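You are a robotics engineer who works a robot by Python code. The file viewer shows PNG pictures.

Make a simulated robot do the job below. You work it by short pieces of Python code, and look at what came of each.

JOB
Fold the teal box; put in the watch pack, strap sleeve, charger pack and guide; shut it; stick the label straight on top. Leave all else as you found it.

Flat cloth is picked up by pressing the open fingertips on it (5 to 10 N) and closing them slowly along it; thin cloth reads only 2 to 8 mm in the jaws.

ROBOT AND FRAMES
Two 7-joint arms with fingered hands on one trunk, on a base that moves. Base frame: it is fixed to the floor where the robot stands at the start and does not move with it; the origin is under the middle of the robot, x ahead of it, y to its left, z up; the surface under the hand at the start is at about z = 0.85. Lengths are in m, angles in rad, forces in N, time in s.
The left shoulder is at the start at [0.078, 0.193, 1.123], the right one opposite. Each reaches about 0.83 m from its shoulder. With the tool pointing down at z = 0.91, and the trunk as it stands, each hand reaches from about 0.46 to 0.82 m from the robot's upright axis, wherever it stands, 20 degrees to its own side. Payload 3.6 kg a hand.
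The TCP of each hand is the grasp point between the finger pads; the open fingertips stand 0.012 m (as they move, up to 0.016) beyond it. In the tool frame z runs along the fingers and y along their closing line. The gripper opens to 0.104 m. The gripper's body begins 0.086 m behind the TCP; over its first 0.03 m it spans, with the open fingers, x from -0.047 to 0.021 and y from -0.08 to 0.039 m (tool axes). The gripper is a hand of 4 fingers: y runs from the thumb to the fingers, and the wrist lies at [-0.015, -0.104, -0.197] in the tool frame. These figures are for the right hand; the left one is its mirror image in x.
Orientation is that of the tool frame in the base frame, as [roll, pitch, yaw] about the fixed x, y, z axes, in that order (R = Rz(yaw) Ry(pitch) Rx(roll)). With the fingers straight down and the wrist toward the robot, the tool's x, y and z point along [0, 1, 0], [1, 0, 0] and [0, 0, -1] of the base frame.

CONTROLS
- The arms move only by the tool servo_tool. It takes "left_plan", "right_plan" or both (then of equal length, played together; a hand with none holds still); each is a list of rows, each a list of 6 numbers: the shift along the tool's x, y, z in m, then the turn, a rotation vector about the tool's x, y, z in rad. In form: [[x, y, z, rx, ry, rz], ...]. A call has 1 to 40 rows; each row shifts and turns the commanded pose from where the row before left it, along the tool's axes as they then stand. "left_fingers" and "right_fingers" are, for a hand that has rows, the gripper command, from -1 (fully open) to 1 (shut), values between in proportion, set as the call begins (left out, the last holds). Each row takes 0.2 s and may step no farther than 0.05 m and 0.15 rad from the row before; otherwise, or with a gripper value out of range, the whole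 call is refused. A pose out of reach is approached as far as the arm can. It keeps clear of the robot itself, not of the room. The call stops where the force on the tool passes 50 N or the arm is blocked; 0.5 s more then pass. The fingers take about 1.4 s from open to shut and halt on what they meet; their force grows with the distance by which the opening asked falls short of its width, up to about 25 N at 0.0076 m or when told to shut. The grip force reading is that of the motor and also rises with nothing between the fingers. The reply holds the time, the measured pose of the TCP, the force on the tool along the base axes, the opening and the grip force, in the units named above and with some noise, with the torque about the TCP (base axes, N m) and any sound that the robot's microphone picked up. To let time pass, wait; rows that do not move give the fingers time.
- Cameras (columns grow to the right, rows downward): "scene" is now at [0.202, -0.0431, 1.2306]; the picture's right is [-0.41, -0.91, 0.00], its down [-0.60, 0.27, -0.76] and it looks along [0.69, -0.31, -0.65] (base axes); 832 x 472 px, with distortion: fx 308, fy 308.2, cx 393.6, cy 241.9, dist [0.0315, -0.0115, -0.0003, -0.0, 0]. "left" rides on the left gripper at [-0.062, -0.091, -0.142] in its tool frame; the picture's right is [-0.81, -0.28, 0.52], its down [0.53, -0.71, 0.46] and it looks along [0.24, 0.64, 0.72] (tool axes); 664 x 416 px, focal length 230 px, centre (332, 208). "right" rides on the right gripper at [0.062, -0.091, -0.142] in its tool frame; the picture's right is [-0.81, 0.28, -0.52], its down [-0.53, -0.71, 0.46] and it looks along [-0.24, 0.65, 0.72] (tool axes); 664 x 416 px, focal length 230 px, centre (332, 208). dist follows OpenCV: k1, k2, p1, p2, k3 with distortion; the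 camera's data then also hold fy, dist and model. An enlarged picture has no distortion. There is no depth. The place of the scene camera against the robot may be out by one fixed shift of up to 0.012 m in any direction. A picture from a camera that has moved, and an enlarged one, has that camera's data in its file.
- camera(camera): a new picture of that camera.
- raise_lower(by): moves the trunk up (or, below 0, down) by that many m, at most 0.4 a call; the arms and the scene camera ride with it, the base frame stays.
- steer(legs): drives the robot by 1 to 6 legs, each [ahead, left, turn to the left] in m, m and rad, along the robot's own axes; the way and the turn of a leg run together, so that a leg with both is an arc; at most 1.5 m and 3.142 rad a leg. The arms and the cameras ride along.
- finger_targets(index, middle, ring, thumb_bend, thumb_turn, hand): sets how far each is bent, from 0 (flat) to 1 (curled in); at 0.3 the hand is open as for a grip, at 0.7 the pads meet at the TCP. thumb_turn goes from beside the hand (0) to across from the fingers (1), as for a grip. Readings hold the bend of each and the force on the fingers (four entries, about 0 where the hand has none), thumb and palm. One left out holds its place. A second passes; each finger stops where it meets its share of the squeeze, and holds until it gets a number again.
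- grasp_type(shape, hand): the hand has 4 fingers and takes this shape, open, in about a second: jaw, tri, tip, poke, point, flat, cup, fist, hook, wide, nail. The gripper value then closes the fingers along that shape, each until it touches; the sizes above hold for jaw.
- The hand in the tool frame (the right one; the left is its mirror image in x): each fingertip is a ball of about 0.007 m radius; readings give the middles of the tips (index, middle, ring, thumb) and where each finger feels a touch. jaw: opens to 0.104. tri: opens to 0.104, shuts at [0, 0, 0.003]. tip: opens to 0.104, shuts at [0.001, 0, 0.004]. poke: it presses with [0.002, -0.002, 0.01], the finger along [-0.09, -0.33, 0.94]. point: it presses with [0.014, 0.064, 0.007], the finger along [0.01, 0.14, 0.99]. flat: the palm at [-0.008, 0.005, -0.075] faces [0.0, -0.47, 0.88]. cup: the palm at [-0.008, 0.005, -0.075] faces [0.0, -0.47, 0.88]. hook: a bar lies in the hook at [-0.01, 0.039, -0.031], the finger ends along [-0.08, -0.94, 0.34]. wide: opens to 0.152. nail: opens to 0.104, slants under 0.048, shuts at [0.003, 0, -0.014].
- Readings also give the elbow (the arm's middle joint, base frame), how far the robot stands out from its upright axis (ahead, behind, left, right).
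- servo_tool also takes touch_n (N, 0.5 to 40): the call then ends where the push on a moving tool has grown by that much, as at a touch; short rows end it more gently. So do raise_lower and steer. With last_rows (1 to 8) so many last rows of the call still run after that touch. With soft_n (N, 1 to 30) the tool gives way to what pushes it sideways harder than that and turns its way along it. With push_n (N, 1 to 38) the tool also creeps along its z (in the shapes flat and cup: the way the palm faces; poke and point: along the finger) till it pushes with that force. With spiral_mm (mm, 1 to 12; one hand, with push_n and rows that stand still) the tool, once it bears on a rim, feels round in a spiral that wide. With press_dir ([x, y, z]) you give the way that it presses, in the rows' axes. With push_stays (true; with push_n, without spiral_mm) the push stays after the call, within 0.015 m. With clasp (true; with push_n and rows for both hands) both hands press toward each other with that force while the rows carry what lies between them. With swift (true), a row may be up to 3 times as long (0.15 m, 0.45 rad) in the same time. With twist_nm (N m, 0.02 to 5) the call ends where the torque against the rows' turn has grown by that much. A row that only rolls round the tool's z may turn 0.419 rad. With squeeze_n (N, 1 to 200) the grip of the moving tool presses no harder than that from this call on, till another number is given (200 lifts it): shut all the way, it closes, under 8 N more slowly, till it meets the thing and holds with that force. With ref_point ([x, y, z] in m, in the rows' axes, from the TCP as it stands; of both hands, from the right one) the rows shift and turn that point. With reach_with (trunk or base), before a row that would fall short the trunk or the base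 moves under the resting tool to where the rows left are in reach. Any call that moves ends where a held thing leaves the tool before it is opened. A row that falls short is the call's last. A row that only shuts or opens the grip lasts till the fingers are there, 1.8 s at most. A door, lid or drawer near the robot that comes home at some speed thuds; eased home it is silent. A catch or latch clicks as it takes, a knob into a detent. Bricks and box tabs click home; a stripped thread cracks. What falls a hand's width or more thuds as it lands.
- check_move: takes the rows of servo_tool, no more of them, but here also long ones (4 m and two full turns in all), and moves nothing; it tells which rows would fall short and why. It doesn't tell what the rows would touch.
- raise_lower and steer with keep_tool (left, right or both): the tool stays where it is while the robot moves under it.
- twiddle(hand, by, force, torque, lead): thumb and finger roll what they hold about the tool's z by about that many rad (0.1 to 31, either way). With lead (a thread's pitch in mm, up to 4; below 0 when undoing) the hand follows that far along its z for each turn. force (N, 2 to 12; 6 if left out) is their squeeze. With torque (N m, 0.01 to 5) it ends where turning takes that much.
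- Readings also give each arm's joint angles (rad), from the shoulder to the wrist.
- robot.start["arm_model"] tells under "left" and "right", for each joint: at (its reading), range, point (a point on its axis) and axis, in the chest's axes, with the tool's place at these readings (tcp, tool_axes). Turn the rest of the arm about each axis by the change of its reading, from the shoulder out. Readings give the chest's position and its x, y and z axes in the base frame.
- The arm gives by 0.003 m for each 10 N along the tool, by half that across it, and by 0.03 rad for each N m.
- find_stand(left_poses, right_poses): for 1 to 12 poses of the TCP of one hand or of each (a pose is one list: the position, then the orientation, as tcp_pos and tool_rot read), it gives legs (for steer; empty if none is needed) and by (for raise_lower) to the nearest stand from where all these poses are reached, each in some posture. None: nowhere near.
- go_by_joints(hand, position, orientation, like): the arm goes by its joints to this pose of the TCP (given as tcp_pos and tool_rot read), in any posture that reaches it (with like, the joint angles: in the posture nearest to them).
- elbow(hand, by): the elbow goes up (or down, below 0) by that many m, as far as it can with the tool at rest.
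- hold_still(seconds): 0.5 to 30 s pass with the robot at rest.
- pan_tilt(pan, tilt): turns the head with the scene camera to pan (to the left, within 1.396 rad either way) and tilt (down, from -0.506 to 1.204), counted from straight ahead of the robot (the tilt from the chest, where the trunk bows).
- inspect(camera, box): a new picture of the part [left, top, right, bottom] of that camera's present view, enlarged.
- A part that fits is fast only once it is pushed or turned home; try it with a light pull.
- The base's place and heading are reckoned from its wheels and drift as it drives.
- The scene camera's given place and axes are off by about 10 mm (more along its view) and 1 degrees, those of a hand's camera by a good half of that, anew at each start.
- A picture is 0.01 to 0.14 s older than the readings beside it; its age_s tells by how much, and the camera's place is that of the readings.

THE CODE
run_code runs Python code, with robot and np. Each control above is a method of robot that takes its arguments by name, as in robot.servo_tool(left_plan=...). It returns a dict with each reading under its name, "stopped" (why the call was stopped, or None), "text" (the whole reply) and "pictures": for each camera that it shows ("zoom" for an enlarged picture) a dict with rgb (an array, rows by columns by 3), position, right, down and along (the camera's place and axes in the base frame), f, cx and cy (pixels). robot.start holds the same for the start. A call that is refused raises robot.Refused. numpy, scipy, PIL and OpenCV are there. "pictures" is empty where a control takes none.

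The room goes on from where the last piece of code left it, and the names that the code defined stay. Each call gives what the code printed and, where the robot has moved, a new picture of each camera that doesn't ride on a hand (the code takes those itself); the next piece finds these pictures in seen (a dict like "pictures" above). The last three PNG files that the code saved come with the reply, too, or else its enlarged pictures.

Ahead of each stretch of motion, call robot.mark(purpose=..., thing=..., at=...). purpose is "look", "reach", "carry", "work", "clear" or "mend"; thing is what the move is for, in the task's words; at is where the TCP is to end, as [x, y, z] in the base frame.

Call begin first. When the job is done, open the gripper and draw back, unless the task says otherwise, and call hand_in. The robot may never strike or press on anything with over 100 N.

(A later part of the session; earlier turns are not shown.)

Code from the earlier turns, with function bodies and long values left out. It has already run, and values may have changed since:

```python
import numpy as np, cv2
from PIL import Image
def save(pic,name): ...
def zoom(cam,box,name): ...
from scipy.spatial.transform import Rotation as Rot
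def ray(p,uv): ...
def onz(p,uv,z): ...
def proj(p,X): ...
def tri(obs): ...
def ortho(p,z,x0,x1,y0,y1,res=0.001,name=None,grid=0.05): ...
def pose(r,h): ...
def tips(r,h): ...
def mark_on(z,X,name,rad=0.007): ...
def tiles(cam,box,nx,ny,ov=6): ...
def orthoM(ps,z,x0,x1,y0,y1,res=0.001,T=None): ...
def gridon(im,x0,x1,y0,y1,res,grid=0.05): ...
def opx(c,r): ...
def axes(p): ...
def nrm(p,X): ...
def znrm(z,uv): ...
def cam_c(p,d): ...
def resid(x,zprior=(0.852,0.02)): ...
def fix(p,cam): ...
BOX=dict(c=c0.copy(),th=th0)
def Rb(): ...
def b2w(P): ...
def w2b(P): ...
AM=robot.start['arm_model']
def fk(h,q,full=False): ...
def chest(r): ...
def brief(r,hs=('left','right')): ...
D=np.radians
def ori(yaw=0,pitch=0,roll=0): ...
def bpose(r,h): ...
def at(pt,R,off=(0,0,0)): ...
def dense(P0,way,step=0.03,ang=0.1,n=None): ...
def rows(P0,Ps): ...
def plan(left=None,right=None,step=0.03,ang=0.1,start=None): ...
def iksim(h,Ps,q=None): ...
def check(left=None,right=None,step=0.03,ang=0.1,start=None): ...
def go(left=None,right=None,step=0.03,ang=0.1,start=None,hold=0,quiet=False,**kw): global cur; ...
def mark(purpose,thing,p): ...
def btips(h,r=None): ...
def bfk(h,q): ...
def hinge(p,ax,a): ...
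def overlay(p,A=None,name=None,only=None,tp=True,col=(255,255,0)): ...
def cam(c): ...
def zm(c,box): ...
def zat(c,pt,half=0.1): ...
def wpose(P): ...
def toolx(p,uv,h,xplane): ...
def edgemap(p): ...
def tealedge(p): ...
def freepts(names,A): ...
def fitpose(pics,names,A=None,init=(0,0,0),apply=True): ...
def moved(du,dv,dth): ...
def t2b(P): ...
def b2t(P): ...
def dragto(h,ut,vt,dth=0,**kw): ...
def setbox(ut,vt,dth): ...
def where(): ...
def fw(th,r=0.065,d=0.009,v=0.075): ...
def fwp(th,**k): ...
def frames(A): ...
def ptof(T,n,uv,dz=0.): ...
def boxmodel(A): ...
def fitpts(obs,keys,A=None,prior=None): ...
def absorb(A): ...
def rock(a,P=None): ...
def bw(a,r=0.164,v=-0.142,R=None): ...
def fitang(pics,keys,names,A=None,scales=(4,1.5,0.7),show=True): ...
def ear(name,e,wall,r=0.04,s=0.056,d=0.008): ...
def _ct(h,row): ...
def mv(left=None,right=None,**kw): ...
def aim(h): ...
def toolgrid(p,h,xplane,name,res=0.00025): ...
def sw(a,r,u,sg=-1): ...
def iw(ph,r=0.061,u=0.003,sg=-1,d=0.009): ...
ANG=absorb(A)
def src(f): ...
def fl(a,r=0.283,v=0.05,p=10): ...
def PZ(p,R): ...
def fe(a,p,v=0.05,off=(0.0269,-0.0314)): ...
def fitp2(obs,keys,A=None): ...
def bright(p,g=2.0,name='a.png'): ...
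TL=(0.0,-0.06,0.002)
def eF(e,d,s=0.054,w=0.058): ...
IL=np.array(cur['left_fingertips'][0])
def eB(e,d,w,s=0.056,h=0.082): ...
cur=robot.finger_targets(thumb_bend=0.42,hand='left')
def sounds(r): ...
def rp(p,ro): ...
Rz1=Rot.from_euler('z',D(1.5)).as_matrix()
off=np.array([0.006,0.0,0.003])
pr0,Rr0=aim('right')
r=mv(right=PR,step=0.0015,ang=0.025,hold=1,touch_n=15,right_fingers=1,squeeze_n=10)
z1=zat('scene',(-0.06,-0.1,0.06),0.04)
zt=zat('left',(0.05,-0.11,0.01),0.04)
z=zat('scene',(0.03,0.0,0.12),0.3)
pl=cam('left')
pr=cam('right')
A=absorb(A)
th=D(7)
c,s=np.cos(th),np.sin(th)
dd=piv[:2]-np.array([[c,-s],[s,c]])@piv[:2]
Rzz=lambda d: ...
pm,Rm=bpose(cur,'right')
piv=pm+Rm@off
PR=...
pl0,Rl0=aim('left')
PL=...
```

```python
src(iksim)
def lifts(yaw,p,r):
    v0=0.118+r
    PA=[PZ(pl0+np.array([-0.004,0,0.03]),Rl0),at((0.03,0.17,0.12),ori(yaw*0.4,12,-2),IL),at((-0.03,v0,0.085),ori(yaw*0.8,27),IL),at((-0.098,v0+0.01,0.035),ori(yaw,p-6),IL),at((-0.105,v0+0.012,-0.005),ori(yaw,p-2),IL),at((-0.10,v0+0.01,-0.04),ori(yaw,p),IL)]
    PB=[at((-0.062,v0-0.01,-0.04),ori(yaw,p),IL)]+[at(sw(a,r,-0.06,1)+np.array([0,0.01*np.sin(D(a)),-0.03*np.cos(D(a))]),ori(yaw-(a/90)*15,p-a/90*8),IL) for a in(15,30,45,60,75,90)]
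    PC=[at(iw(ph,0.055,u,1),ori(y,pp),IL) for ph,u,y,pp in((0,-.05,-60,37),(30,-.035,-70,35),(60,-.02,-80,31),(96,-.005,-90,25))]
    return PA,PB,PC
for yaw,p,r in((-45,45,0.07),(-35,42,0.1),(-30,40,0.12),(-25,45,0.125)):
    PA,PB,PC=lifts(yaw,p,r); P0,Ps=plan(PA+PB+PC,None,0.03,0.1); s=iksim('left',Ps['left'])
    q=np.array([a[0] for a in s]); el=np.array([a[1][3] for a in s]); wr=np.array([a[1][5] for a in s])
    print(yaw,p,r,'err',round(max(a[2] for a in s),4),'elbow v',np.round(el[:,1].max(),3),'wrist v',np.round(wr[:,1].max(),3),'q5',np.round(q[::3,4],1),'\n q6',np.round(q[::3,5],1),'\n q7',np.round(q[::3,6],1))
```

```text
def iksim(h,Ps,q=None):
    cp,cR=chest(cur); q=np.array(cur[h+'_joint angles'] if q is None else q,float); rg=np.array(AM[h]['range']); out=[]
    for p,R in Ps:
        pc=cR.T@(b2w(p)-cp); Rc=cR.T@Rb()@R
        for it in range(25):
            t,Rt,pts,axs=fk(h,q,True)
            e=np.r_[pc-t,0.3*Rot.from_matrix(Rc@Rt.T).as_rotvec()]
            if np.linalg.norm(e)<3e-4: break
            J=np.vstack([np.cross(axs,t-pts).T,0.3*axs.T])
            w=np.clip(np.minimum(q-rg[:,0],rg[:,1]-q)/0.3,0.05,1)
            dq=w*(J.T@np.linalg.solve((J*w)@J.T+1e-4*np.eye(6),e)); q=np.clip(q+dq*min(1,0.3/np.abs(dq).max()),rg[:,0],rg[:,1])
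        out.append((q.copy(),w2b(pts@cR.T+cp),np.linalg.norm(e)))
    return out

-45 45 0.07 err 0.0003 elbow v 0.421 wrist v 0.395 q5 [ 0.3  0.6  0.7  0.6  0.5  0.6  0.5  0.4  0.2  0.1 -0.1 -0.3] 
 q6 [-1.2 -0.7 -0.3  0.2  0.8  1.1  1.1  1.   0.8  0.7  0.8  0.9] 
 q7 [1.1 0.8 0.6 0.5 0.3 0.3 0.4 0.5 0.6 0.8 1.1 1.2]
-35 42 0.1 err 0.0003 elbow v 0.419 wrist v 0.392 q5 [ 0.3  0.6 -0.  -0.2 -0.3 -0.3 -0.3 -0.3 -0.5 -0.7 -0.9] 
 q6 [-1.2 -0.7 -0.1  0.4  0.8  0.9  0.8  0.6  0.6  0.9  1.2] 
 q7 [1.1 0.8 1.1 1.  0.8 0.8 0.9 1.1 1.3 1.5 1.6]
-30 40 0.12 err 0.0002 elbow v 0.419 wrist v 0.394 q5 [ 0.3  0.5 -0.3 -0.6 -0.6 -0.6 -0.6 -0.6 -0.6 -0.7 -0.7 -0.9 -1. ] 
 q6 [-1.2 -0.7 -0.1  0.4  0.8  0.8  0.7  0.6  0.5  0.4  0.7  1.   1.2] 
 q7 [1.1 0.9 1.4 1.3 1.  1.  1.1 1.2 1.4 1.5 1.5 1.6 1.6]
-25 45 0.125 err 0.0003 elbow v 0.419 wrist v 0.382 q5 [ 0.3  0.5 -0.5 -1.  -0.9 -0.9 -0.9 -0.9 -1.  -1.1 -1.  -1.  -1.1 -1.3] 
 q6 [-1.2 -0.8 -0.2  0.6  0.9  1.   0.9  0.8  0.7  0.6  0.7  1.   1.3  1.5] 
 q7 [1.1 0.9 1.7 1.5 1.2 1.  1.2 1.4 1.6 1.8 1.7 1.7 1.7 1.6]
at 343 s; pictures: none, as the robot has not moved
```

```python
print(np.round(AM['left']['range'],2))
def rep(W,tag,h='left',k=3):
    P0,Ps=plan(W if h=='left' else None,W if h=='right' else None,0.03,0.1); s=iksim(h,Ps[h])
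    q=np.array([a[0] for a in s]); el=np.array([a[1][3] for a in s]); wr=np.array([a[1][5] for a in s])
    print(tag,len(s),'err',round(max(a[2] for a in s),4),'elbow v',np.round([el[:,1].min(),el[:,1].max()],3),'wrist v',np.round([wr[:,1].min(),wr[:,1].max()],3),'q4max',round(q[:,3].max(),2),'\n q5',np.round(q[::k,4],1),'\n q6',np.round(q[::k,5],1),'\n q7',np.round(q[::k,6],1),'\n elv',np.round(el[::k,1],2))
    return s
def lifts(yaw,p,r,y1,p1):
    v0=0.118+r
    PA=[PZ(pl0+np.array([-0.004,0,0.035]),Rl0),at((0.02,0.13,0.125),ori(y1*0.6,p1*0.6,-2),IL),at((-0.02,v0-0.01,0.095),ori(y1,p1),IL),at((-0.095,v0+0.01,0.035),ori((yaw+y1)/2,(p+p1)/2),IL),at((-0.105,v0+0.012,-0.005),ori(yaw,p-4),IL),at((-0.10,v0+0.01,-0.04),ori(yaw,p),IL)]
    PB=[at((-0.062,v0-0.01,-0.04),ori(yaw,p),IL)]+[at(sw(a,r,-0.06,1)+np.array([0,0.01*np.sin(D(a)),-0.03*np.cos(D(a))]),ori(yaw-(a/90)*15,p-a/90*8),IL) for a in(15,30,45,60,75,90)]
    PC=[at(iw(ph,0.055,u,1),ori(y,pp),IL) for ph,u,y,pp in((0,-.05,-65,34),(30,-.035,-73,33),(60,-.02,-82,30),(96,-.005,-90,25))]
    return PA,PB,PC
for a in((-45,42,0.07,-45,8),(-45,42,0.07,-60,5),(-50,38,0.07,-70,5),(-45,40,0.07,-60,-5)):
    PA,PB,PC=lifts(*a); rep(PA+PB+PC,a)
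```

```text
[[-1.15  2.97]
 [-0.4   2.57]
 [-2.57  2.57]
 [ 0.03  2.51]
 [-2.86  2.86]
 [-2.01  2.01]
 [-3.    3.  ]]
(-45, 42, 0.07, -45, 8) 38 err 0.0001 elbow v [0.328 0.42 ] wrist v [0.134 0.393] q4max 2.24 
 q5 [0.3 0.5 1.  1.5 2.4 2.9 2.9 2.9 2.8 2.8 2.8 2.6 2.4] 
 q6 [-1.1 -1.  -0.8 -0.6 -0.3 -0.6 -0.9 -0.9 -0.9 -0.7 -0.7 -0.9 -1.1] 
 q7 [ 1.1  0.9  0.4 -0.4 -1.4 -2.2 -2.3 -2.3 -2.2 -2.1 -1.9 -1.7 -1.7] 
 elv [0.36 0.38 0.41 0.42 0.42 0.39 0.35 0.33 0.37 0.39 0.41 0.4  0.36]
(-45, 42, 0.07, -60, 5) 41 err 0.0002 elbow v [0.328 0.416] wrist v [0.134 0.394] q4max 2.24 
 q5 [0.3 0.5 0.9 1.4 1.8 2.3 2.9 2.9 2.9 2.8 2.8 2.8 2.6 2.4] 
 q6 [-1.1 -1.  -0.8 -0.8 -0.8 -0.6 -0.7 -0.9 -0.9 -0.9 -0.7 -0.7 -0.9 -1.1] 
 q7 [ 1.1  0.9  0.4 -0.2 -0.8 -1.4 -2.2 -2.3 -2.3 -2.2 -2.1 -1.9 -1.7 -1.7] 
 elv [0.36 0.38 0.4  0.41 0.41 0.42 0.4  0.35 0.33 0.37 0.39 0.41 0.4  0.36]
(-50, 38, 0.07, -70, 5) 42 err 0.0001 elbow v [0.342 0.412] wrist v [0.134 0.405] q4max 2.24 
 q5 [0.3 0.5 0.9 1.4 1.8 2.1 2.6 2.9 2.9 2.8 2.8 2.7 2.7 2.5] 
 q6 [-1.1 -1.  -0.8 -0.8 -0.9 -0.9 -0.7 -0.8 -1.  -0.9 -0.8 -0.7 -0.8 -1. ] 
 q7 [ 1.1  0.9  0.4 -0.2 -0.9 -1.3 -1.9 -2.3 -2.3 -2.2 -2.1 -1.9 -1.8 -1.7] 
 elv [0.36 0.38 0.4  0.4  0.41 0.41 0.41 0.38 0.35 0.37 0.4  0.41 0.41 0.37]
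(-45, 40, 0.07, -60, -5) 43 err 0.0003 elbow v [0.335 0.418] wrist v [0.134 0.392] q4max 2.24 
 q5 [0.3 0.6 1.  1.4 1.6 1.9 2.6 2.9 2.9 2.9 2.8 2.8 2.7 2.5 2.4] 
 q6 [-1.1 -1.  -0.9 -1.  -1.  -0.7 -0.5 -0.7 -1.  -0.9 -0.8 -0.7 -0.8 -1.  -1.2] 
 q7 [ 1.1  0.8  0.4 -0.1 -0.6 -1.  -1.8 -2.2 -2.4 -2.3 -2.2 -2.  -1.8 -1.7 -1.7] 
 elv [0.36 0.38 0.4  0.4  0.41 0.42 0.42 0.39 0.34 0.35 0.38 0.4  0.41 0.39 0.34]
at 343 s; pictures: none, as the robot has not moved
```

```python
def swivel(h,by,q=None):
    cp,cR=chest(cur); q=np.array(cur[h+'_joint angles'] if q is None else q,float); t0,R0_,pts,axs=fk(h,q,True); z0=(pts[3]@cR.T)[2]
    for it in range(400):
        t,Rt,pts,axs=fk(h,q,True); J=np.vstack([np.cross(axs,t-pts).T,0.3*axs.T]); n=np.linalg.svd(J)[2][-1]
        dz=sum(n[i]*(cR@np.cross(axs[i],pts[3]-pts[i]))[2] for i in range(3)); err=z0+by-(pts[3]@cR.T)[2]
        if abs(err)<0.002 or abs(dz)<0.01: break
        e=np.r_[t0-t,0.3*Rot.from_matrix(R0_@Rt.T).as_rotvec()]
        q=q+0.02*n*np.sign(dz*err)+np.linalg.pinv(J)@e
    return q,w2b(pts[3]@cR.T+cp)
def rep(W,tag,h='left',k=3,q0=None):
    P0,Ps=plan(W if h=='left' else None,W if h=='right' else None,0.03,0.1); s=iksim(h,Ps[h],q0)
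    q=np.array([a[0] for a in s]); el=np.array([a[1][3] for a in s]); wr=np.array([a[1][5] for a in s])
    print(tag,len(s),'err',round(max(a[2] for a in s),4),'elbow v',np.round([el[:,1].min(),el[:,1].max()],3),'wrist v',np.round([wr[:,1].min(),wr[:,1].max()],3),'q4max',round(q[:,3].max(),2),'\n q5',np.round(q[::k,4],1),'\n q6',np.round(q[::k,5],1),'\n q7',np.round(q[::k,6],1),'\n elv',np.round(el[::k,1],2))
    return s
for by in(-0.07,-0.11):
    q0,e0=swivel('left',by); print(by,np.round(q0,2),np.round(e0,3))
    for a in((-45,42,0.07,-45,10),(-40,42,0.09,-40,15)):
        PA,PB,PC=lifts(*a); rep(PA+PB+PC,a,q0=q0)
```

```text
-0.07 [ 0.43  0.65 -0.57  2.17  0.23 -1.18  0.69] [-0.372  0.296  0.183]
(-45, 42, 0.07, -45, 10) 38 err 0.0002 elbow v [0.284 0.406] wrist v [0.134 0.393] q4max 2.24 
 q5 [0.3 0.6 1.  1.4 2.  2.3 2.4 2.3 2.3 2.2 2.2 2.1 2. ] 
 q6 [-1.2 -1.2 -1.  -0.7 -0.5 -0.8 -1.  -1.1 -1.  -0.9 -1.  -1.1 -1.4] 
 q7 [ 0.7  0.5  0.2 -0.4 -1.2 -1.8 -2.1 -2.1 -1.9 -1.7 -1.5 -1.5 -1.5] 
 elv [0.3  0.34 0.38 0.4  0.4  0.35 0.3  0.28 0.32 0.35 0.37 0.36 0.32]
(-40, 42, 0.09, -40, 15) 35 err 0.0003 elbow v [0.284 0.412] wrist v [0.134 0.398] q4max 2.25 
 q5 [0.3 0.6 1.  1.8 2.3 2.4 2.4 2.4 2.3 2.3 2.2 2. ] 
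 q6 [-1.2 -1.1 -0.8 -0.5 -0.5 -0.9 -1.  -1.  -0.8 -0.9 -1.1 -1.3] 
 q7 [ 0.7  0.5  0.1 -0.8 -1.6 -2.  -2.1 -2.  -1.7 -1.5 -1.5 -1.5] 
 elv [0.3  0.35 0.39 0.41 0.38 0.31 0.29 0.31 0.35 0.37 0.36 0.33]
-0.11 [ 0.3   0.4  -0.33  2.17  0.21 -1.24  0.39] [-0.393  0.231  0.143]
(-45, 42, 0.07, -45, 10) 38 err 0.0001 elbow v [0.232 0.354] wrist v [0.134 0.393] q4max 2.24 
 q5 [0.2 0.5 0.9 1.3 1.6 1.9 2.  2.  2.  1.9 1.9 1.9 1.8] 
 q6 [-1.3 -1.3 -1.3 -1.1 -1.  -1.  -1.2 -1.2 -1.2 -1.2 -1.2 -1.3 -1.5] 
 q7 [ 0.4  0.2 -0.  -0.5 -1.  -1.6 -1.9 -2.  -1.8 -1.5 -1.4 -1.3 -1.5] 
 elv [0.23 0.27 0.32 0.35 0.33 0.29 0.26 0.24 0.27 0.29 0.32 0.32 0.29]
(-40, 42, 0.09, -40, 15) 35 err 0.0001 elbow v [0.232 0.358] wrist v [0.134 0.398] q4max 2.25 
 q5 [0.2 0.5 1.  1.5 1.8 2.1 2.1 2.  2.  1.9 1.9 1.8] 
 q6 [-1.3 -1.3 -1.1 -0.9 -0.9 -1.1 -1.2 -1.2 -1.1 -1.1 -1.3 -1.5] 
 q7 [ 0.4  0.2 -0.2 -0.8 -1.3 -1.8 -2.  -1.9 -1.6 -1.4 -1.4 -1.5] 
 elv [0.23 0.28 0.33 0.36 0.32 0.26 0.25 0.26 0.29 0.32 0.32 0.3 ]
at 343 s; pictures: none, as the robot has not moved
```

```python
def fspheres(left=True):
    out=[]
    for x,dz in((-0.006,0),(0.011,0.001),(0.028,-0.003)):
        ch=np.array([[x,0.059,0.003,0.007],[x,0.066,-0.014,0.0085],[x,0.058,-0.039,0.009],[x,0.031,-0.069,0.011]]); ch[:,2]+=dz
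        for a,b in zip(ch[:-1],ch[1:]): out+=list(np.linspace(a,b,6))
    for x in(-0.012,0.011,0.035):
        for y,z_ in((0.025,-0.08),(0.01,-0.1),(-0.005,-0.125)): out.append([x,y,z_,0.014])
    out=np.array(out)
    if not left: out[:,0]*=-1
    return out
FS=fspheres()
def wall_angle(P):
    X=P[0]+FS[:,:3]@P[1].T
    for a in np.arange(130,-1,-0.5):
        e=np.array([0,np.cos(D(a)),np.sin(D(a))]); d=X-np.array([0,0.118,0.001]); r=np.clip(d@e,0,0.161); hw=np.where(r<0.079,0.078,0.0738-(r-0.085)*0.037)
        C=np.c_[np.clip(d[:,0],-hw,hw),r*e[1],r*e[2]]; dist=np.linalg.norm(d-C,axis=1)-FS[:,3]-0.001; i=dist.argmin()
        if dist[i]<0: return a,i//18,i%18,round(float(r[i]),3),np.round((C[i]-d[i])/np.linalg.norm(C[i]-d[i]),2)
    return None
def tabclear(P):
    X=P[0]+FS[:,:3]@P[1].T; Xt=np.array([b2t(x) for x in X]); du=np.maximum(-0.173-Xt[:,0],0); dw=np.maximum(Xt[:,2],0)
    return round(float((np.hypot(du,dw)-FS[:,3]).min()),3)
R1=ori(-38,42)
PB=[at((-0.095,0.212,-0.04),R1,IL),at((-0.072,0.2,-0.038),R1,IL),at((-0.068,0.2,-0.015),R1,IL),at((-0.06,0.198,0.01),ori(-39,42),IL),at((-0.054,0.192,0.04),ori(-42,41),IL),at((-0.05,0.18,0.075),ori(-46,40),IL),at((-0.046,0.16,0.108),ori(-52,38),IL),at((-0.043,0.14,0.128),ori(-58,37),IL),at((-0.04,0.127,0.137),ori(-63,36),IL)]
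for p in PB: print(np.round(p[0]+p[1]@IL,3),wall_angle(p),tabclear(p))
```

```text
[-0.095  0.212 -0.04 ] None 0.044
[-0.072  0.2   -0.038] (np.float64(1.5), np.int64(2), np.int64(11), 0.127, array([ 0.26, -0.03,  0.97])) 0.02
[-0.068  0.2   -0.015] (np.float64(11.5), np.int64(2), np.int64(11), 0.128, array([ 0.  , -0.2 ,  0.98])) 0.016
[-0.06   0.198  0.01 ] (np.float64(26.0), np.int64(0), np.int64(9), 0.098, array([ 0.15, -0.43,  0.89])) 0.012
[-0.054  0.192  0.04 ] (np.float64(42.0), np.int64(0), np.int64(10), 0.111, array([ 0.  , -0.67,  0.74])) 0.035
[-0.05   0.18   0.075] (np.float64(59.0), np.int64(0), np.int64(5), 0.112, array([ 0.  , -0.86,  0.52])) 0.068
[-0.046  0.16   0.108] (np.float64(74.0), np.int64(0), np.int64(5), 0.132, array([ 0.  , -0.96,  0.28])) 0.1
[-0.043  0.14   0.128] (np.float64(83.5), np.int64(0), np.int64(0), 0.129, array([ 0.  , -0.99,  0.11])) 0.12
[-0.04   0.127  0.137] (np.float64(89.5), np.int64(0), np.int64(0), 0.136, array([ 0.  , -1.  ,  0.01])) 0.129
at 343 s; pictures: none, as the robot has not moved
```

```python
mark('clear','teal box',bpose(cur,'left')[0])
cur=robot.elbow(hand='left',by=-0.11); brief(cur)
pl0,Rl0=aim('left')
PA=[PZ(pl0+np.array([-0.004,0,0.035]),Rl0),at((0.02,0.14,0.125),ori(-22,9,-2),IL),at((-0.025,0.2,0.10),ori(-38,16),IL),at((-0.095,0.22,0.04),ori(-38,29),IL),at((-0.108,0.218,-0.005),ori(-38,38),IL),PB[0]]
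rep(PA+PB[1:],'now'); check(left=PA,right=PR)
```

```text
left tcp(b) [-0.0033  0.1016  0.0759] F(b) [-1.8  1.   2.8] gap 0.0937 ff [0.1, 2.6, 0.0, 0.1, 1.7, 0.1] elbow(b) [-0.39   0.239  0.146] q [0.305, 0.431, -0.351, 2.171, 0.215, -1.234, 0.417]
right tcp(b) [-0.0024 -0.1131  0.018 ] F(b) [-3.5  1.2 35.1] gap 0.0106 ff [3.0, 0.8, 0.6, 0.0, 13.6, 35.2] elbow(b) [-0.264 -0.472  0.213] q [0.454, 0.827, -0.784, 1.988, 0.859, -0.55, -0.81]
now 30 err 0.0001 elbow v [0.239 0.366] wrist v [0.134 0.389] q4max 2.25 
 q5 [0.2 0.5 1.  1.5 1.8 2.1 2.1 2.1 2.  2. ] 
 q6 [-1.3 -1.3 -1.  -0.8 -0.8 -1.1 -1.1 -1.  -1.  -1.1] 
 q7 [ 0.4  0.3 -0.1 -0.7 -1.3 -1.8 -2.  -1.8 -1.6 -1.4] 
 elv [0.24 0.29 0.34 0.37 0.32 0.26 0.24 0.26 0.29 0.32]
left 18 rows; sim q [-0.01  0.44  0.23  1.2   2.11 -1.17 -2.02] err 0.0001 elbow end [-0.482  0.245  0.155] v range [0.239 0.366] min w 0.147 wrist [-0.283  0.385 -0.001]
right 18 rows; sim q [ 0.79  0.67 -0.87  1.8   1.11 -1.15 -0.72] err 0.0002 elbow end [-0.191 -0.424  0.221] v range [-0.472 -0.424] min w 0.214 wrist [-0.007 -0.201  0.223]
every row is in reach
left
at 344 s; pictures: scene
```

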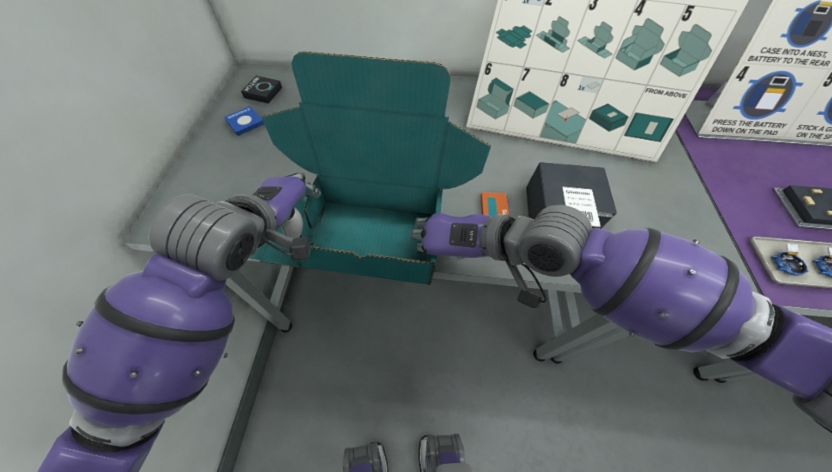

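```python
mark('reach','left side wall of the teal box',PA[-1][0])
r=mv(left=PA,right=PR,step=0.03,ang=0.1,left_fingers=-1); sounds(r)
print(btips('left'),btips('right'),cur['right_touch'])
z=zat('scene',(0.03,0.03,0.1),0.33); pl=cam('left'); pr=cam('right')
A=dict(ANG); A.update(du=0,dv=0,yaw=0,F=85.5,B=85.5,lid=1)
A=fitang([z,pl,pr],['du','dv','yaw','B','lid','F'],['F','flap','wR','wL','iL'],A)
overlay(z,A,'a.png'); overlay(pl,A,'b.png'); z1=zat('scene',(-0.04,-0.11,0.05),0.06); save(z1,'c.png')
```

```text
left tcp(b) [-0.1274  0.2456 -0.0748] F(b) [ 0.3 -0.7  0.4] gap 0.1028 ff [0.0, 0.1, 0.0, 0.0, 0.0, 0.1] elbow(b) [-0.481  0.238  0.151] q [-0.014, 0.421, 0.286, 1.208, 2.058, -1.204, -1.99]
right tcp(b) [-0.0031 -0.1124  0.0165] F(b) [ 1.3 -0.3  2.5] gap 0.0103 ff [6.3, 1.2, 0.0, 0.0, 7.8, 0.0] elbow(b) [-0.195 -0.426  0.218] q [0.764, 0.684, -0.869, 1.848, 1.051, -1.131, -0.723]
[]
[[-0.0951  0.2126 -0.0385]
 [-0.0844  0.225  -0.0385]
 [-0.0755  0.2407 -0.0357]
 [-0.162   0.2728 -0.1162]] [[-0.0088 -0.102   0.0116]
 [ 0.0086 -0.102   0.0145]
 [ 0.0237 -0.1025  0.0208]
 [-0.0054 -0.1226  0.0151]] [[0.0065, 0.0063, 0.0022], [-0.0105, 0.0038, 0.0031], None, [0.0023, -0.0031, 0.0024]]
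{'du': 12.4, 'dv': -0.6, 'yaw': -4.6, 'B': 92.6, 'lid': -4.5, 'F': 173.6} inliers 155 of 666
at 349 s; pictures: scene, a.png, b.png, c.png
```

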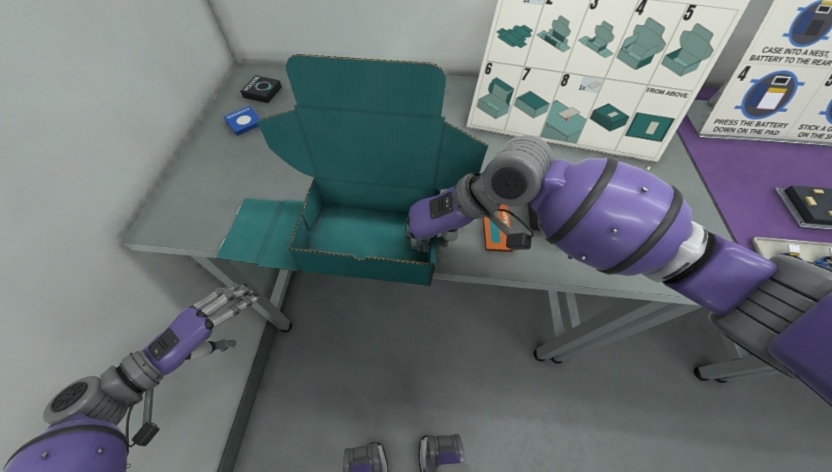

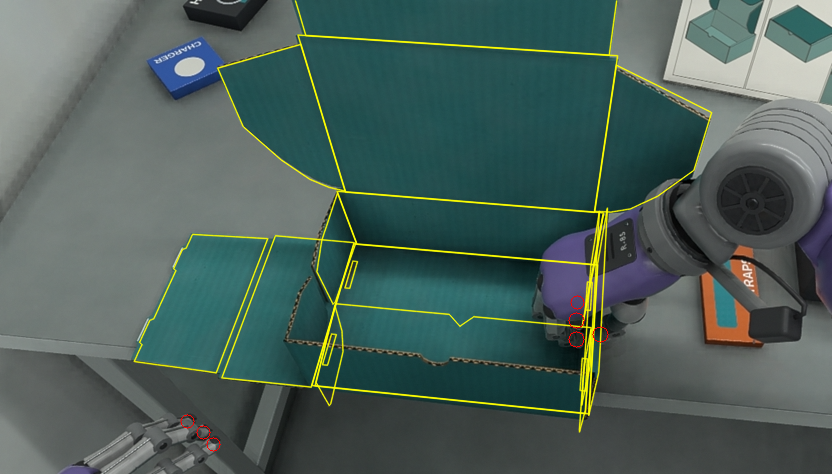

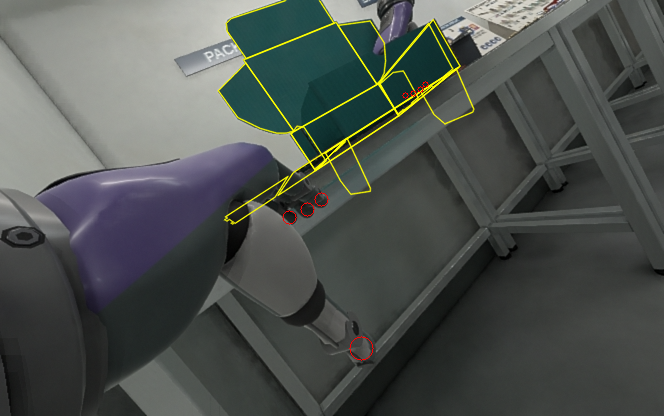

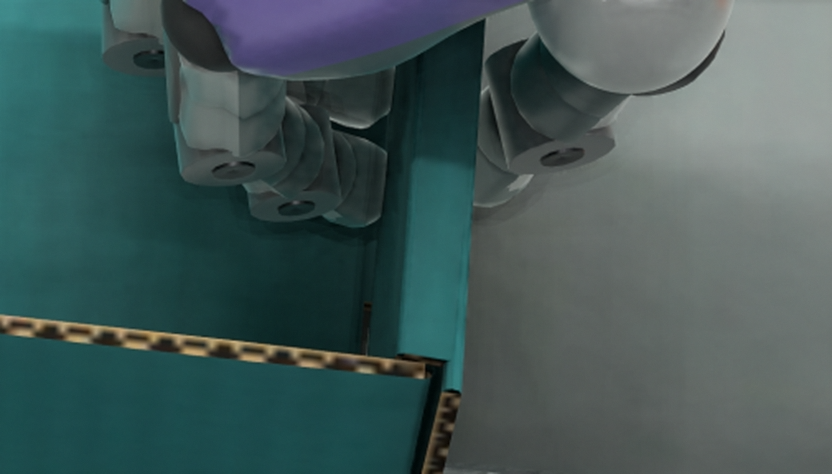

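```python
A=dict(ANG); A.update(du=12,dv=-0.6,yaw=-4.6,F=90.5,B=90,lid=-1)
A=fitang([z,pl,pr],['du','dv','yaw','B','lid'],['F','flap','wR','wL','iL'],A); A=absorb(A); ANG.update(A); where()
pa,Ra=aim('right'); pm,Rm=bpose(cur,'right'); print(pa,pm)
PR=[PZ(np.array([pa[0],pa[1],pm[2]]),Ra),PZ(np.array([pa[0]-0.019,pa[1],pm[2]]),Ra)]
mark('carry','teal box',PR[-1][0])
r=mv(right=PR,step=0.005,right_fingers=1,squeeze_n=200); sounds(r)
z=zat('scene',(0.03,0.03,0.1),0.33); pl=cam('left'); pr=cam('right')
A=dict(ANG); A.update(du=-19,dv=0,yaw=0.5)
A=fitang([z,pl,pr],['du','dv','yaw','B','lid'],['F','flap','wR','wL','iL'],A)
overlay(z,A,'a.png'); overlay(pl,A,'b.png')
```

```text
{'du': 11.1, 'dv': 0.3, 'yaw': -4.9, 'B': 92.0, 'lid': -4.1} inliers 181 of 665
box in table frame [-0.1211 -0.1095] -0.95
[-0.0045 -0.1144  0.0165] [-0.0044 -0.1135  0.0165]
right tcp(b) [-0.022  -0.1142  0.0169] F(b) [2.1 1.1 3.3] gap 0.0066 ff [21.3, 3.4, 0.2, 0.0, 24.6, 0.0] elbow(b) [-0.175 -0.45   0.213] q [0.731, 0.7, -0.874, 1.913, 1.016, -1.131, -0.67]
[]
{'du': -19.1, 'dv': -0.5, 'yaw': -1.8, 'B': 90.5, 'lid': -1.0} inliers 190 of 665
at 350 s; pictures: scene, a.png, b.png
```

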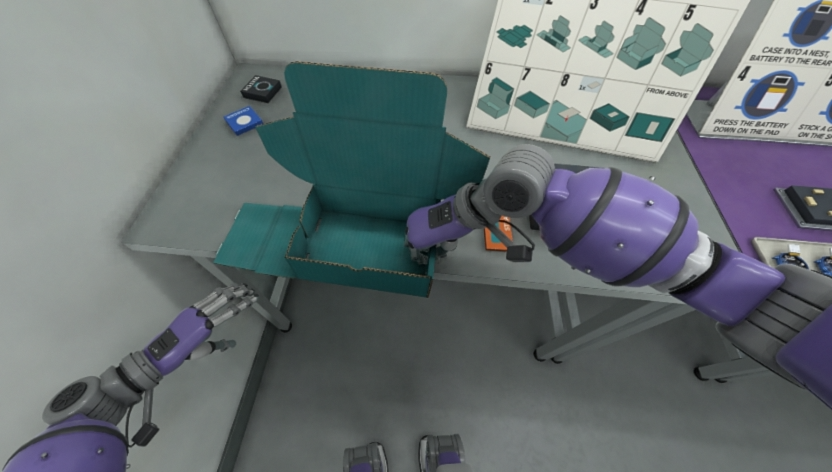

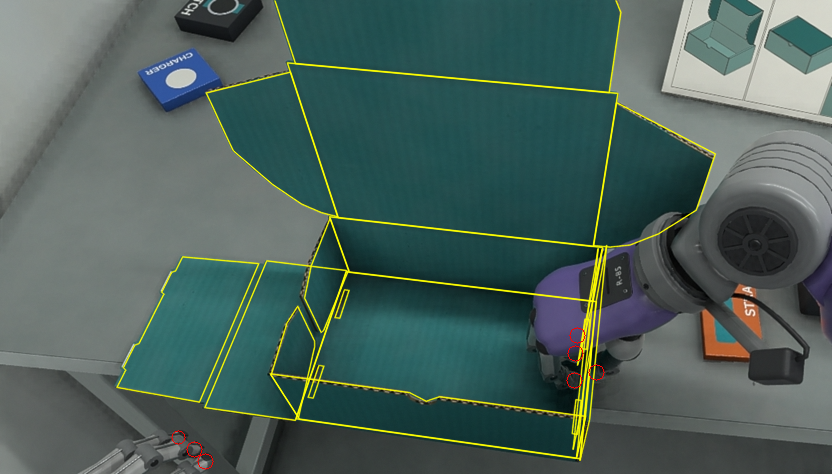

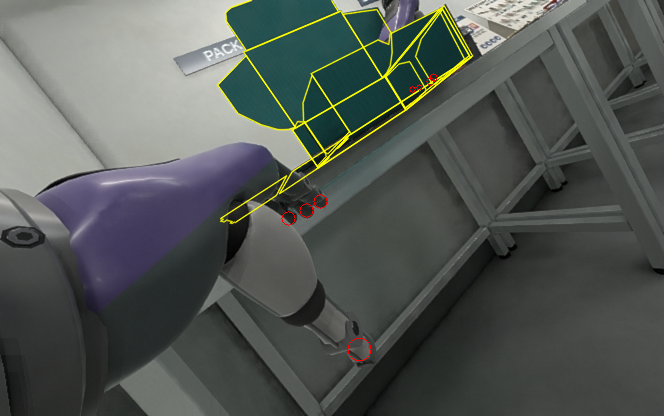

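```python
A=absorb(A); ANG.update(A); where(); print('table edge',t2b([-0.173,0.1,0]),t2b([-0.173,-0.2,0]))
pa,Ra=aim('right'); MR2=np.array([-0.011,0.059,0.004])
PR=[PZ(pa+np.array([0,0,0.005]),Ra),PZ(pa+np.array([0.001,0.002,0.010]),ori(94,-8,0)),at((0.012,-0.047,0.014),ori(92,-11),MR2)]
mark('reach','base of the teal box',PR[-1][0])
r=mv(right=PR,step=0.004,ang=0.05,right_fingers=-1); print(btips('right'),cur['right_touch'])
mark('work','base of the teal box',PR[-1][0])
cur=robot.servo_tool(right_plan=[[0]*6]*4,push_n=15,push_stays=True); brief(cur,['right']); print(btips('right'),cur['right_touch'])
z=zat('scene',(0.03,0.03,0.1),0.33); pl=cam('left'); pr=cam('right')
A=dict(ANG); A.update(du=0,dv=0,yaw=0)
A=fitang([z,pl,pr],['du','dv','yaw','B','lid'],['F','flap','wR','wL','iL'],A)
overlay(z,A,'a.png'); overlay(pr,A,'b.png')
```

```text
box in table frame [-0.1402 -0.1097] -2.7
table edge [-0.0427  0.2079  0.    ] [-0.0285 -0.0918  0.    ]
right tcp(b) [ 0.0027 -0.1035  0.0288] F(b) [ 0.4 -1.1  1.1] gap 0.1021 ff [0.1, 0.1, 0.0, 0.0, 0.1, 0.0] elbow(b) [-0.118 -0.423  0.217] q [0.838, 0.602, -0.894, 1.831, 1.026, -1.323, -0.471]
Traceback (most recent call last):
  File "code145", line 5, in <module>
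    r=mv(right=PR,step=0.004,ang=0.05,right_fingers=-1); print(btips('right'),cur['right_touch'])
                                                                              ~~~^^^^^^^^^^^^^^^
KeyError: 'right_touch'
at 352 s; pictures: scene
```

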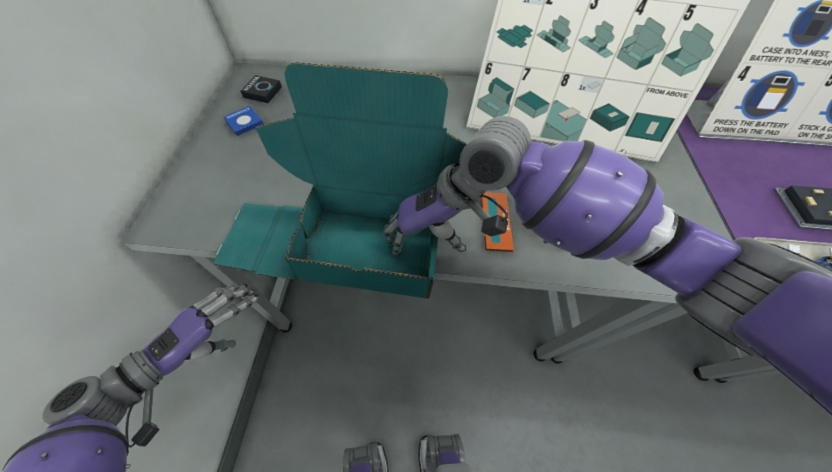

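```python
tch=lambda h:cur.get(h+'_touch')
mark('work','base of the teal box',PR[-1][0])
cur=robot.servo_tool(right_plan=[[0]*6]*4,push_n=15,push_stays=True); brief(cur,['right']); print(btips('right'),tch('right'))
z=zat('scene',(0.03,0.03,0.1),0.33); pl=cam('left'); pr=cam('right')
A=dict(ANG); A.update(du=0,dv=0,yaw=0)
A=fitang([z,pl,pr],['du','dv','yaw','B','lid'],['F','flap','wR','wL','iL'],A)
overlay(z,A,'a.png'); overlay(pr,A,'b.png')
```

```text
right tcp(b) [ 0.0036 -0.1046  0.0235] F(b) [-0.9 -1.1 13.8] gap 0.1015 ff [0.0, 13.6, 0.1, 0.1, 0.0, 0.0] elbow(b) [-0.122 -0.423  0.212] q [0.815, 0.611, -0.885, 1.82, 1.031, -1.278, -0.503]
[[-0.0045 -0.0481  0.0106]
 [ 0.0119 -0.0476  0.0102]
 [ 0.0283 -0.0445  0.0137]
 [ 0.0062 -0.1643  0.0319]] [None, [-0.0078, 0.0597, 0.0104], None, None]
{'du': -1.7, 'dv': -1.1, 'yaw': -0.1, 'B': 92.6, 'lid': -4.5} inliers 160 of 665
at 353 s; pictures: scene, a.png, b.png
```

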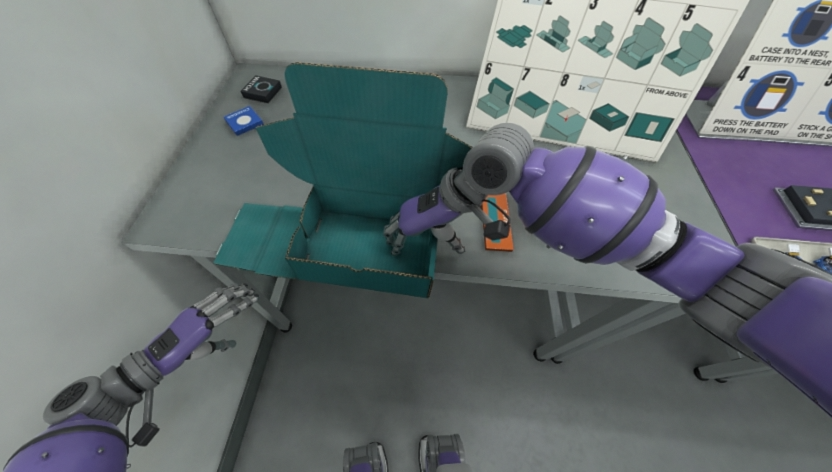

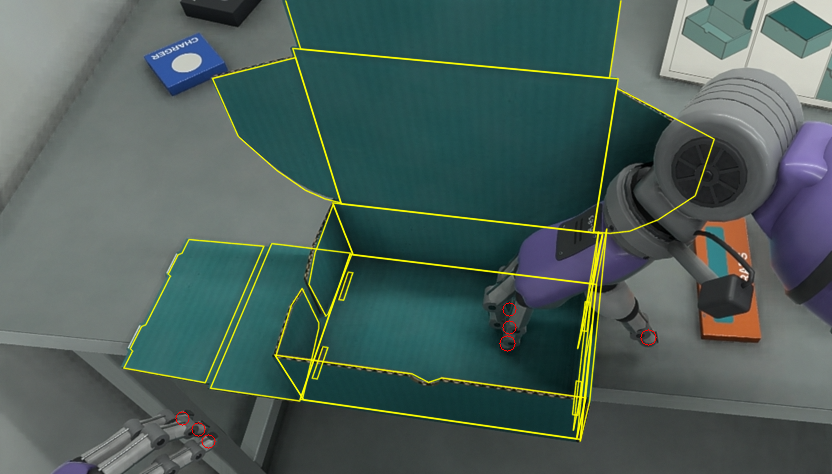

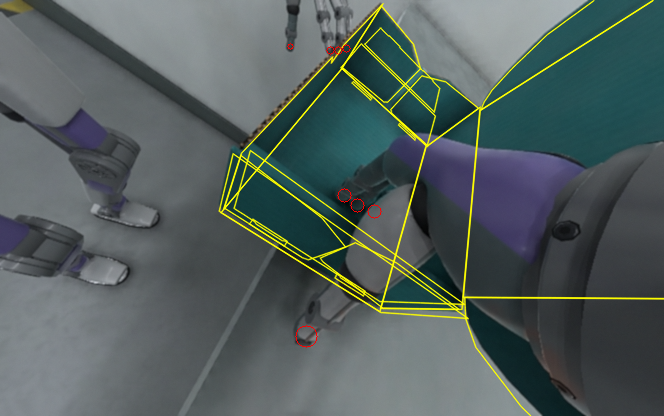

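```python
A.update(B=90.5,lid=-1,du=-1,dv=-0.8); A=absorb(A); ANG.update(A)
zs=zat('scene',(0.0,0.118,0.03),0.1); overlay(zs,None,'a.png',only=['eBL','eFL','base']); save(zs,'b.png')
R1=ori(-38,42); print(btips('left'))
PB=[at((-0.078,0.2,-0.038),R1,IL),at((-0.076,0.2,-0.015),R1,IL),at((-0.066,0.198,0.011),ori(-39,42),IL),at((-0.054,0.192,0.04),ori(-42,41),IL),at((-0.05,0.18,0.075),ori(-46,40),IL),at((-0.046,0.16,0.108),ori(-52,38),IL),at((-0.042,0.14,0.128),ori(-58,37),IL),at((-0.036,0.127,0.137),ori(-64,36),IL)]
for p in PB: print(np.round(p[0]+p[1]@IL,3),wall_angle(p),tabclear(p))
```

```text
[[-0.1122  0.2013 -0.0387]
 [-0.103   0.215  -0.0386]
 [-0.0961  0.2316 -0.0358]
 [-0.1861  0.2533 -0.116 ]]
[-0.078  0.2   -0.038] (np.float64(-0.5), np.int64(2), np.int64(10), 0.125, array([0.53, 0.01, 0.85])) 0.008
[-0.076  0.2   -0.015] (np.float64(10.5), np.int64(2), np.int64(10), 0.125, array([ 0.31, -0.17,  0.93])) 0.006
[-0.066  0.198  0.011] (np.float64(25.0), np.int64(0), np.int64(8), 0.095, array([ 0.43, -0.38,  0.82])) 0.006
[-0.054  0.192  0.04 ] (np.float64(42.0), np.int64(0), np.int64(10), 0.111, array([ 0.  , -0.67,  0.74])) 0.032
[-0.05   0.18   0.075] (np.float64(59.0), np.int64(0), np.int64(5), 0.112, array([ 0.  , -0.86,  0.52])) 0.067
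[-0.046  0.16   0.108] (np.float64(74.0), np.int64(0), np.int64(5), 0.132, array([ 0.  , -0.96,  0.28])) 0.1
[-0.042  0.14   0.128] (np.float64(83.5), np.int64(0), np.int64(0), 0.129, array([ 0.  , -0.99,  0.11])) 0.12
[-0.036  0.127  0.137] (np.float64(89.5), np.int64(0), np.int64(0), 0.136, array([ 0.  , -1.  ,  0.01])) 0.129
at 353 s; pictures: a.png, b.png
```

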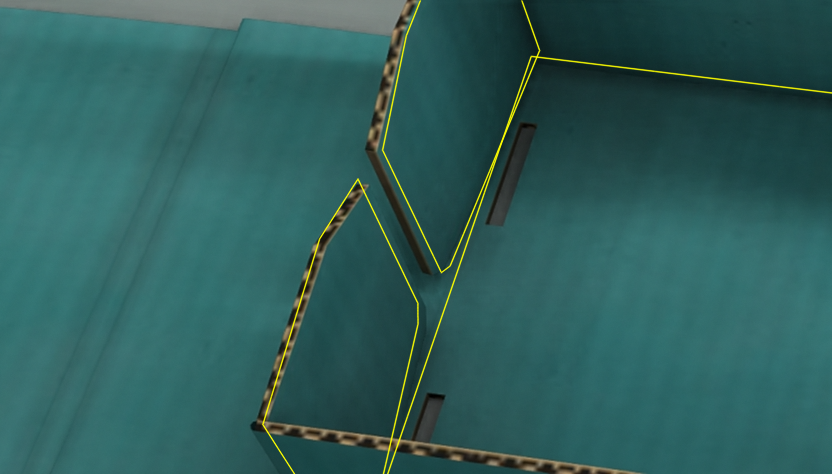

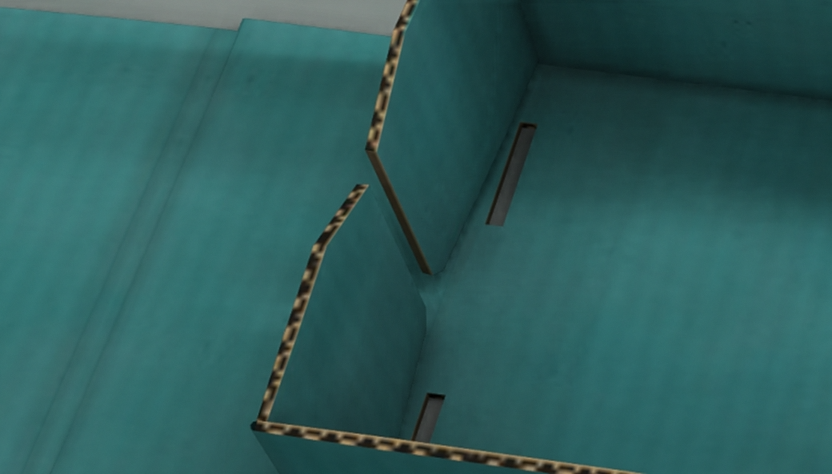

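```python
ANG.update(eFL=85.5,eBL=84.5)
ze=zat('scene',(-0.05,0.27,0.0),0.09); im=overlay(ze,None,None,only=['iL','oL'])
for v in np.linspace(0.05,0.3,26):
    uv=proj(ze,b2w(t2b([-0.173,v,0])))[0]; cv2.circle(im,(int(uv[0]),int(uv[1])),2,(255,0,255),-1)
Image.fromarray(im).save('a.png')
```

```text
at 353 s; pictures: a.png
```

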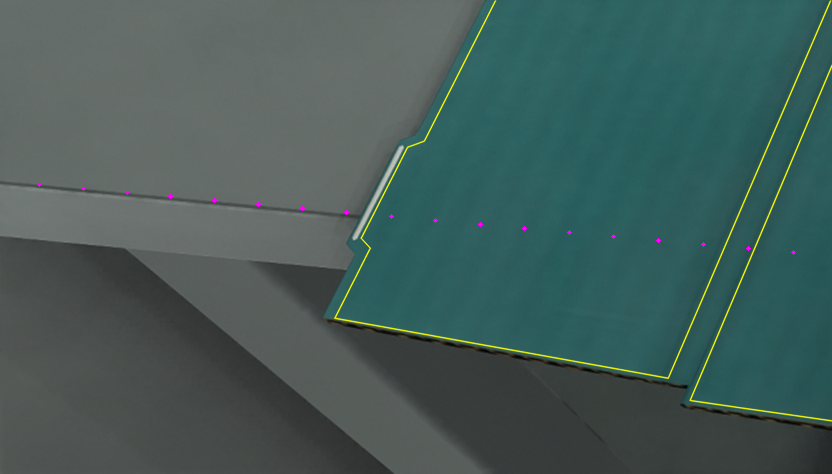

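```python
mark('work','left side wall of the teal box',PB[3][0])
r=mv(left=[at((-0.095,0.2,-0.04),R1,IL)]+PB[:4],step=0.015); brief(cur,['right']); print(btips('left'),tch('left'))
z=zat('scene',(0.0,0.1,0.06),0.22); pl=cam('left')
A=dict(ANG); A['oL']=40
overlay(z,A,'a.png'); overlay(pl,A,'b.png')
```

```text
left tcp(b) [-0.0838  0.2275  0.0023] F(b) [-0.1  1.2 -0.2] gap 0.0987 ff [0.1, 1.5, 0.0, 0.0, 0.1, 0.0] elbow(b) [-0.457  0.224  0.17 ] q [0.152, 0.552, 0.164, 1.319, 2.005, -1.241, -1.737]
right tcp(b) [ 0.0067 -0.1044  0.0231] F(b) [ 1.8 -3.3 15.2] gap 0.1034 ff [0.0, 14.7, 0.1, 0.1, 0.0, 0.1] elbow(b) [-0.122 -0.421  0.216] q [0.813, 0.609, -0.885, 1.813, 1.031, -1.274, -0.499]
[[-0.0537  0.192   0.0382]
 [-0.0422  0.2037  0.0383]
 [-0.0319  0.2173  0.0421]
 [-0.1166  0.2573 -0.0387]] [None, [0.0079, 0.0719, -0.0417], None, None]
at 357 s; pictures: scene, a.png, b.png
```

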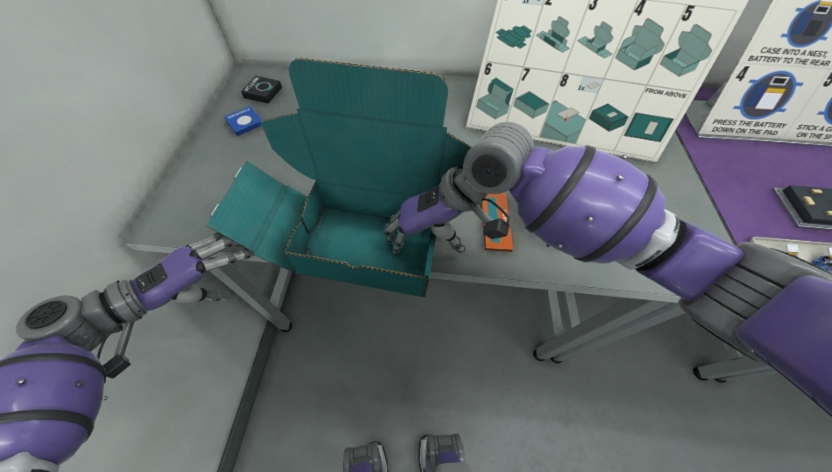

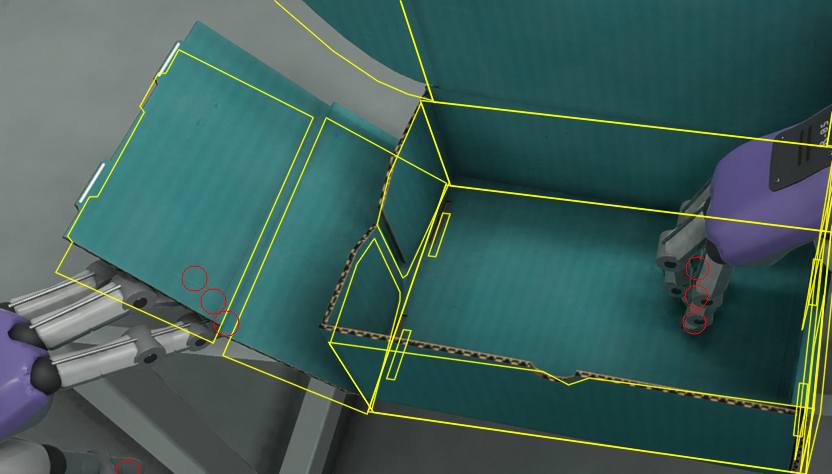

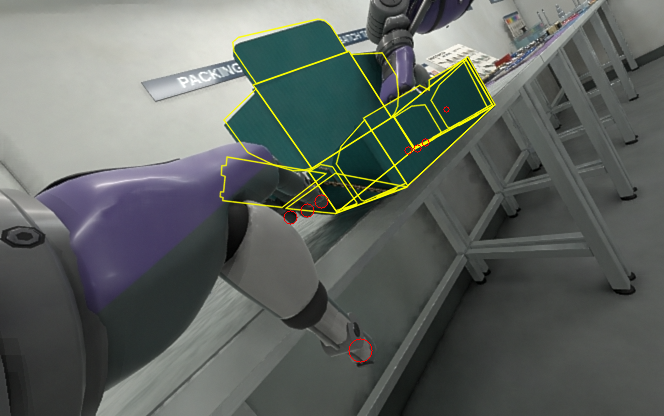

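```python
z=zat('scene',(0.03,0.03,0.1),0.33); pl=cam('left'); pr=cam('right')
A=dict(ANG); A.update(du=3,dv=1,yaw=-2.2,oL=42)
A=fitang([z,pl,pr],['du','dv','yaw','B','lid','oL'],['F','flap','wR','wL','iL'],A)
overlay(z,A,'a.png'); overlay(pr,A,'b.png')
```

```text
{'du': 3.5, 'dv': 2.8, 'yaw': -2.7, 'B': 91.2, 'lid': -3.6, 'oL': 42.4} inliers 211 of 666
at 357 s; pictures: a.png, b.png
```

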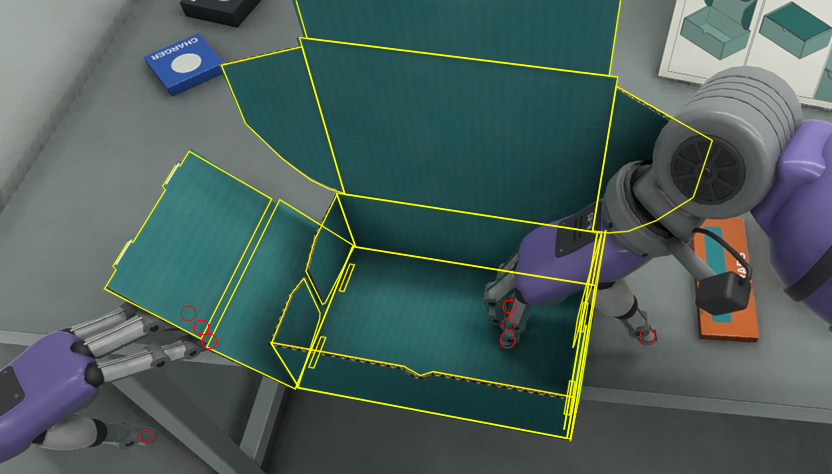

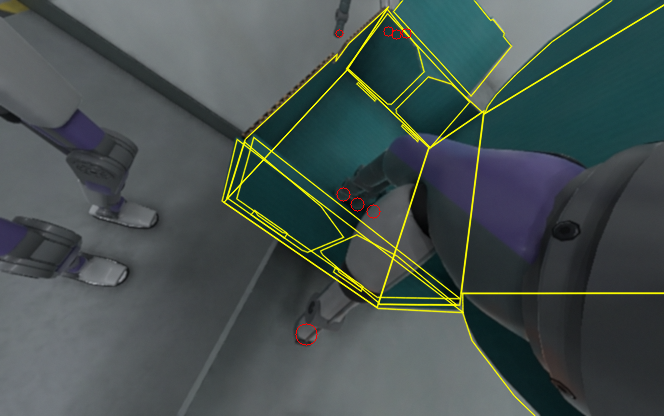

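```python
A.update(B=90.5,lid=-2.5); A=absorb(A); ANG.update(A); where()
def lp(p,ro,yaw=-90): return Rot.from_euler('y',-D(ro)).as_matrix()@ori(yaw,p)
PB2=[at((-0.05,0.18,0.075),ori(-44,40),IL),at((-0.045,0.16,0.108),ori(-50,38),IL),at((-0.04,0.14,0.128),ori(-56,37),IL),at((-0.034,0.125,0.137),ori(-62,36),IL)]
PC=[at(iw(ph,r_,u,1),lp(p,ro,y),IL) for ph,r_,u,y,p,ro in((18,.055,-.027,-68,35,0),(38,.055,-.018,-75,33,2),(58,.054,-.009,-82,31,4),(78,.053,-.001,-87,28,6),(96,.052,.004,-90,25,8))]
rep(PB2+PC,'roll'); check(left=PB2+PC)
for p in PC: print(np.round(p[0]+p[1]@np.array(TL),3))
```

```text
box in table frame [-0.1376 -0.1079] -5.49
roll 17 err 0.0 elbow v [0.209 0.249] wrist v [0.294 0.371] q4max 1.5 
 q5 [2.  2.  1.9 1.9 1.8 1.8] 
 q6 [-1.2 -1.3 -1.4 -1.5 -1.6 -1.7] 
 q7 [-1.7 -1.5 -1.4 -1.5 -1.6 -1.7] 
 elv [0.21 0.23 0.25 0.25 0.24 0.22]
left 17 rows; sim q [ 0.93  0.45 -0.46  1.01  1.71 -1.68 -1.8 ] err 0.0 elbow end [-0.269  0.219  0.228] v range [0.209 0.249] min w 0.174 wrist [0.009 0.294 0.2  ]
every row is in reach
left 
[-0.058  0.199  0.071]
[-0.036  0.186  0.067]
[-0.013  0.175  0.058]
[0.005 0.17  0.048]
[0.017 0.17  0.038]
at 357 s; pictures: scene
```

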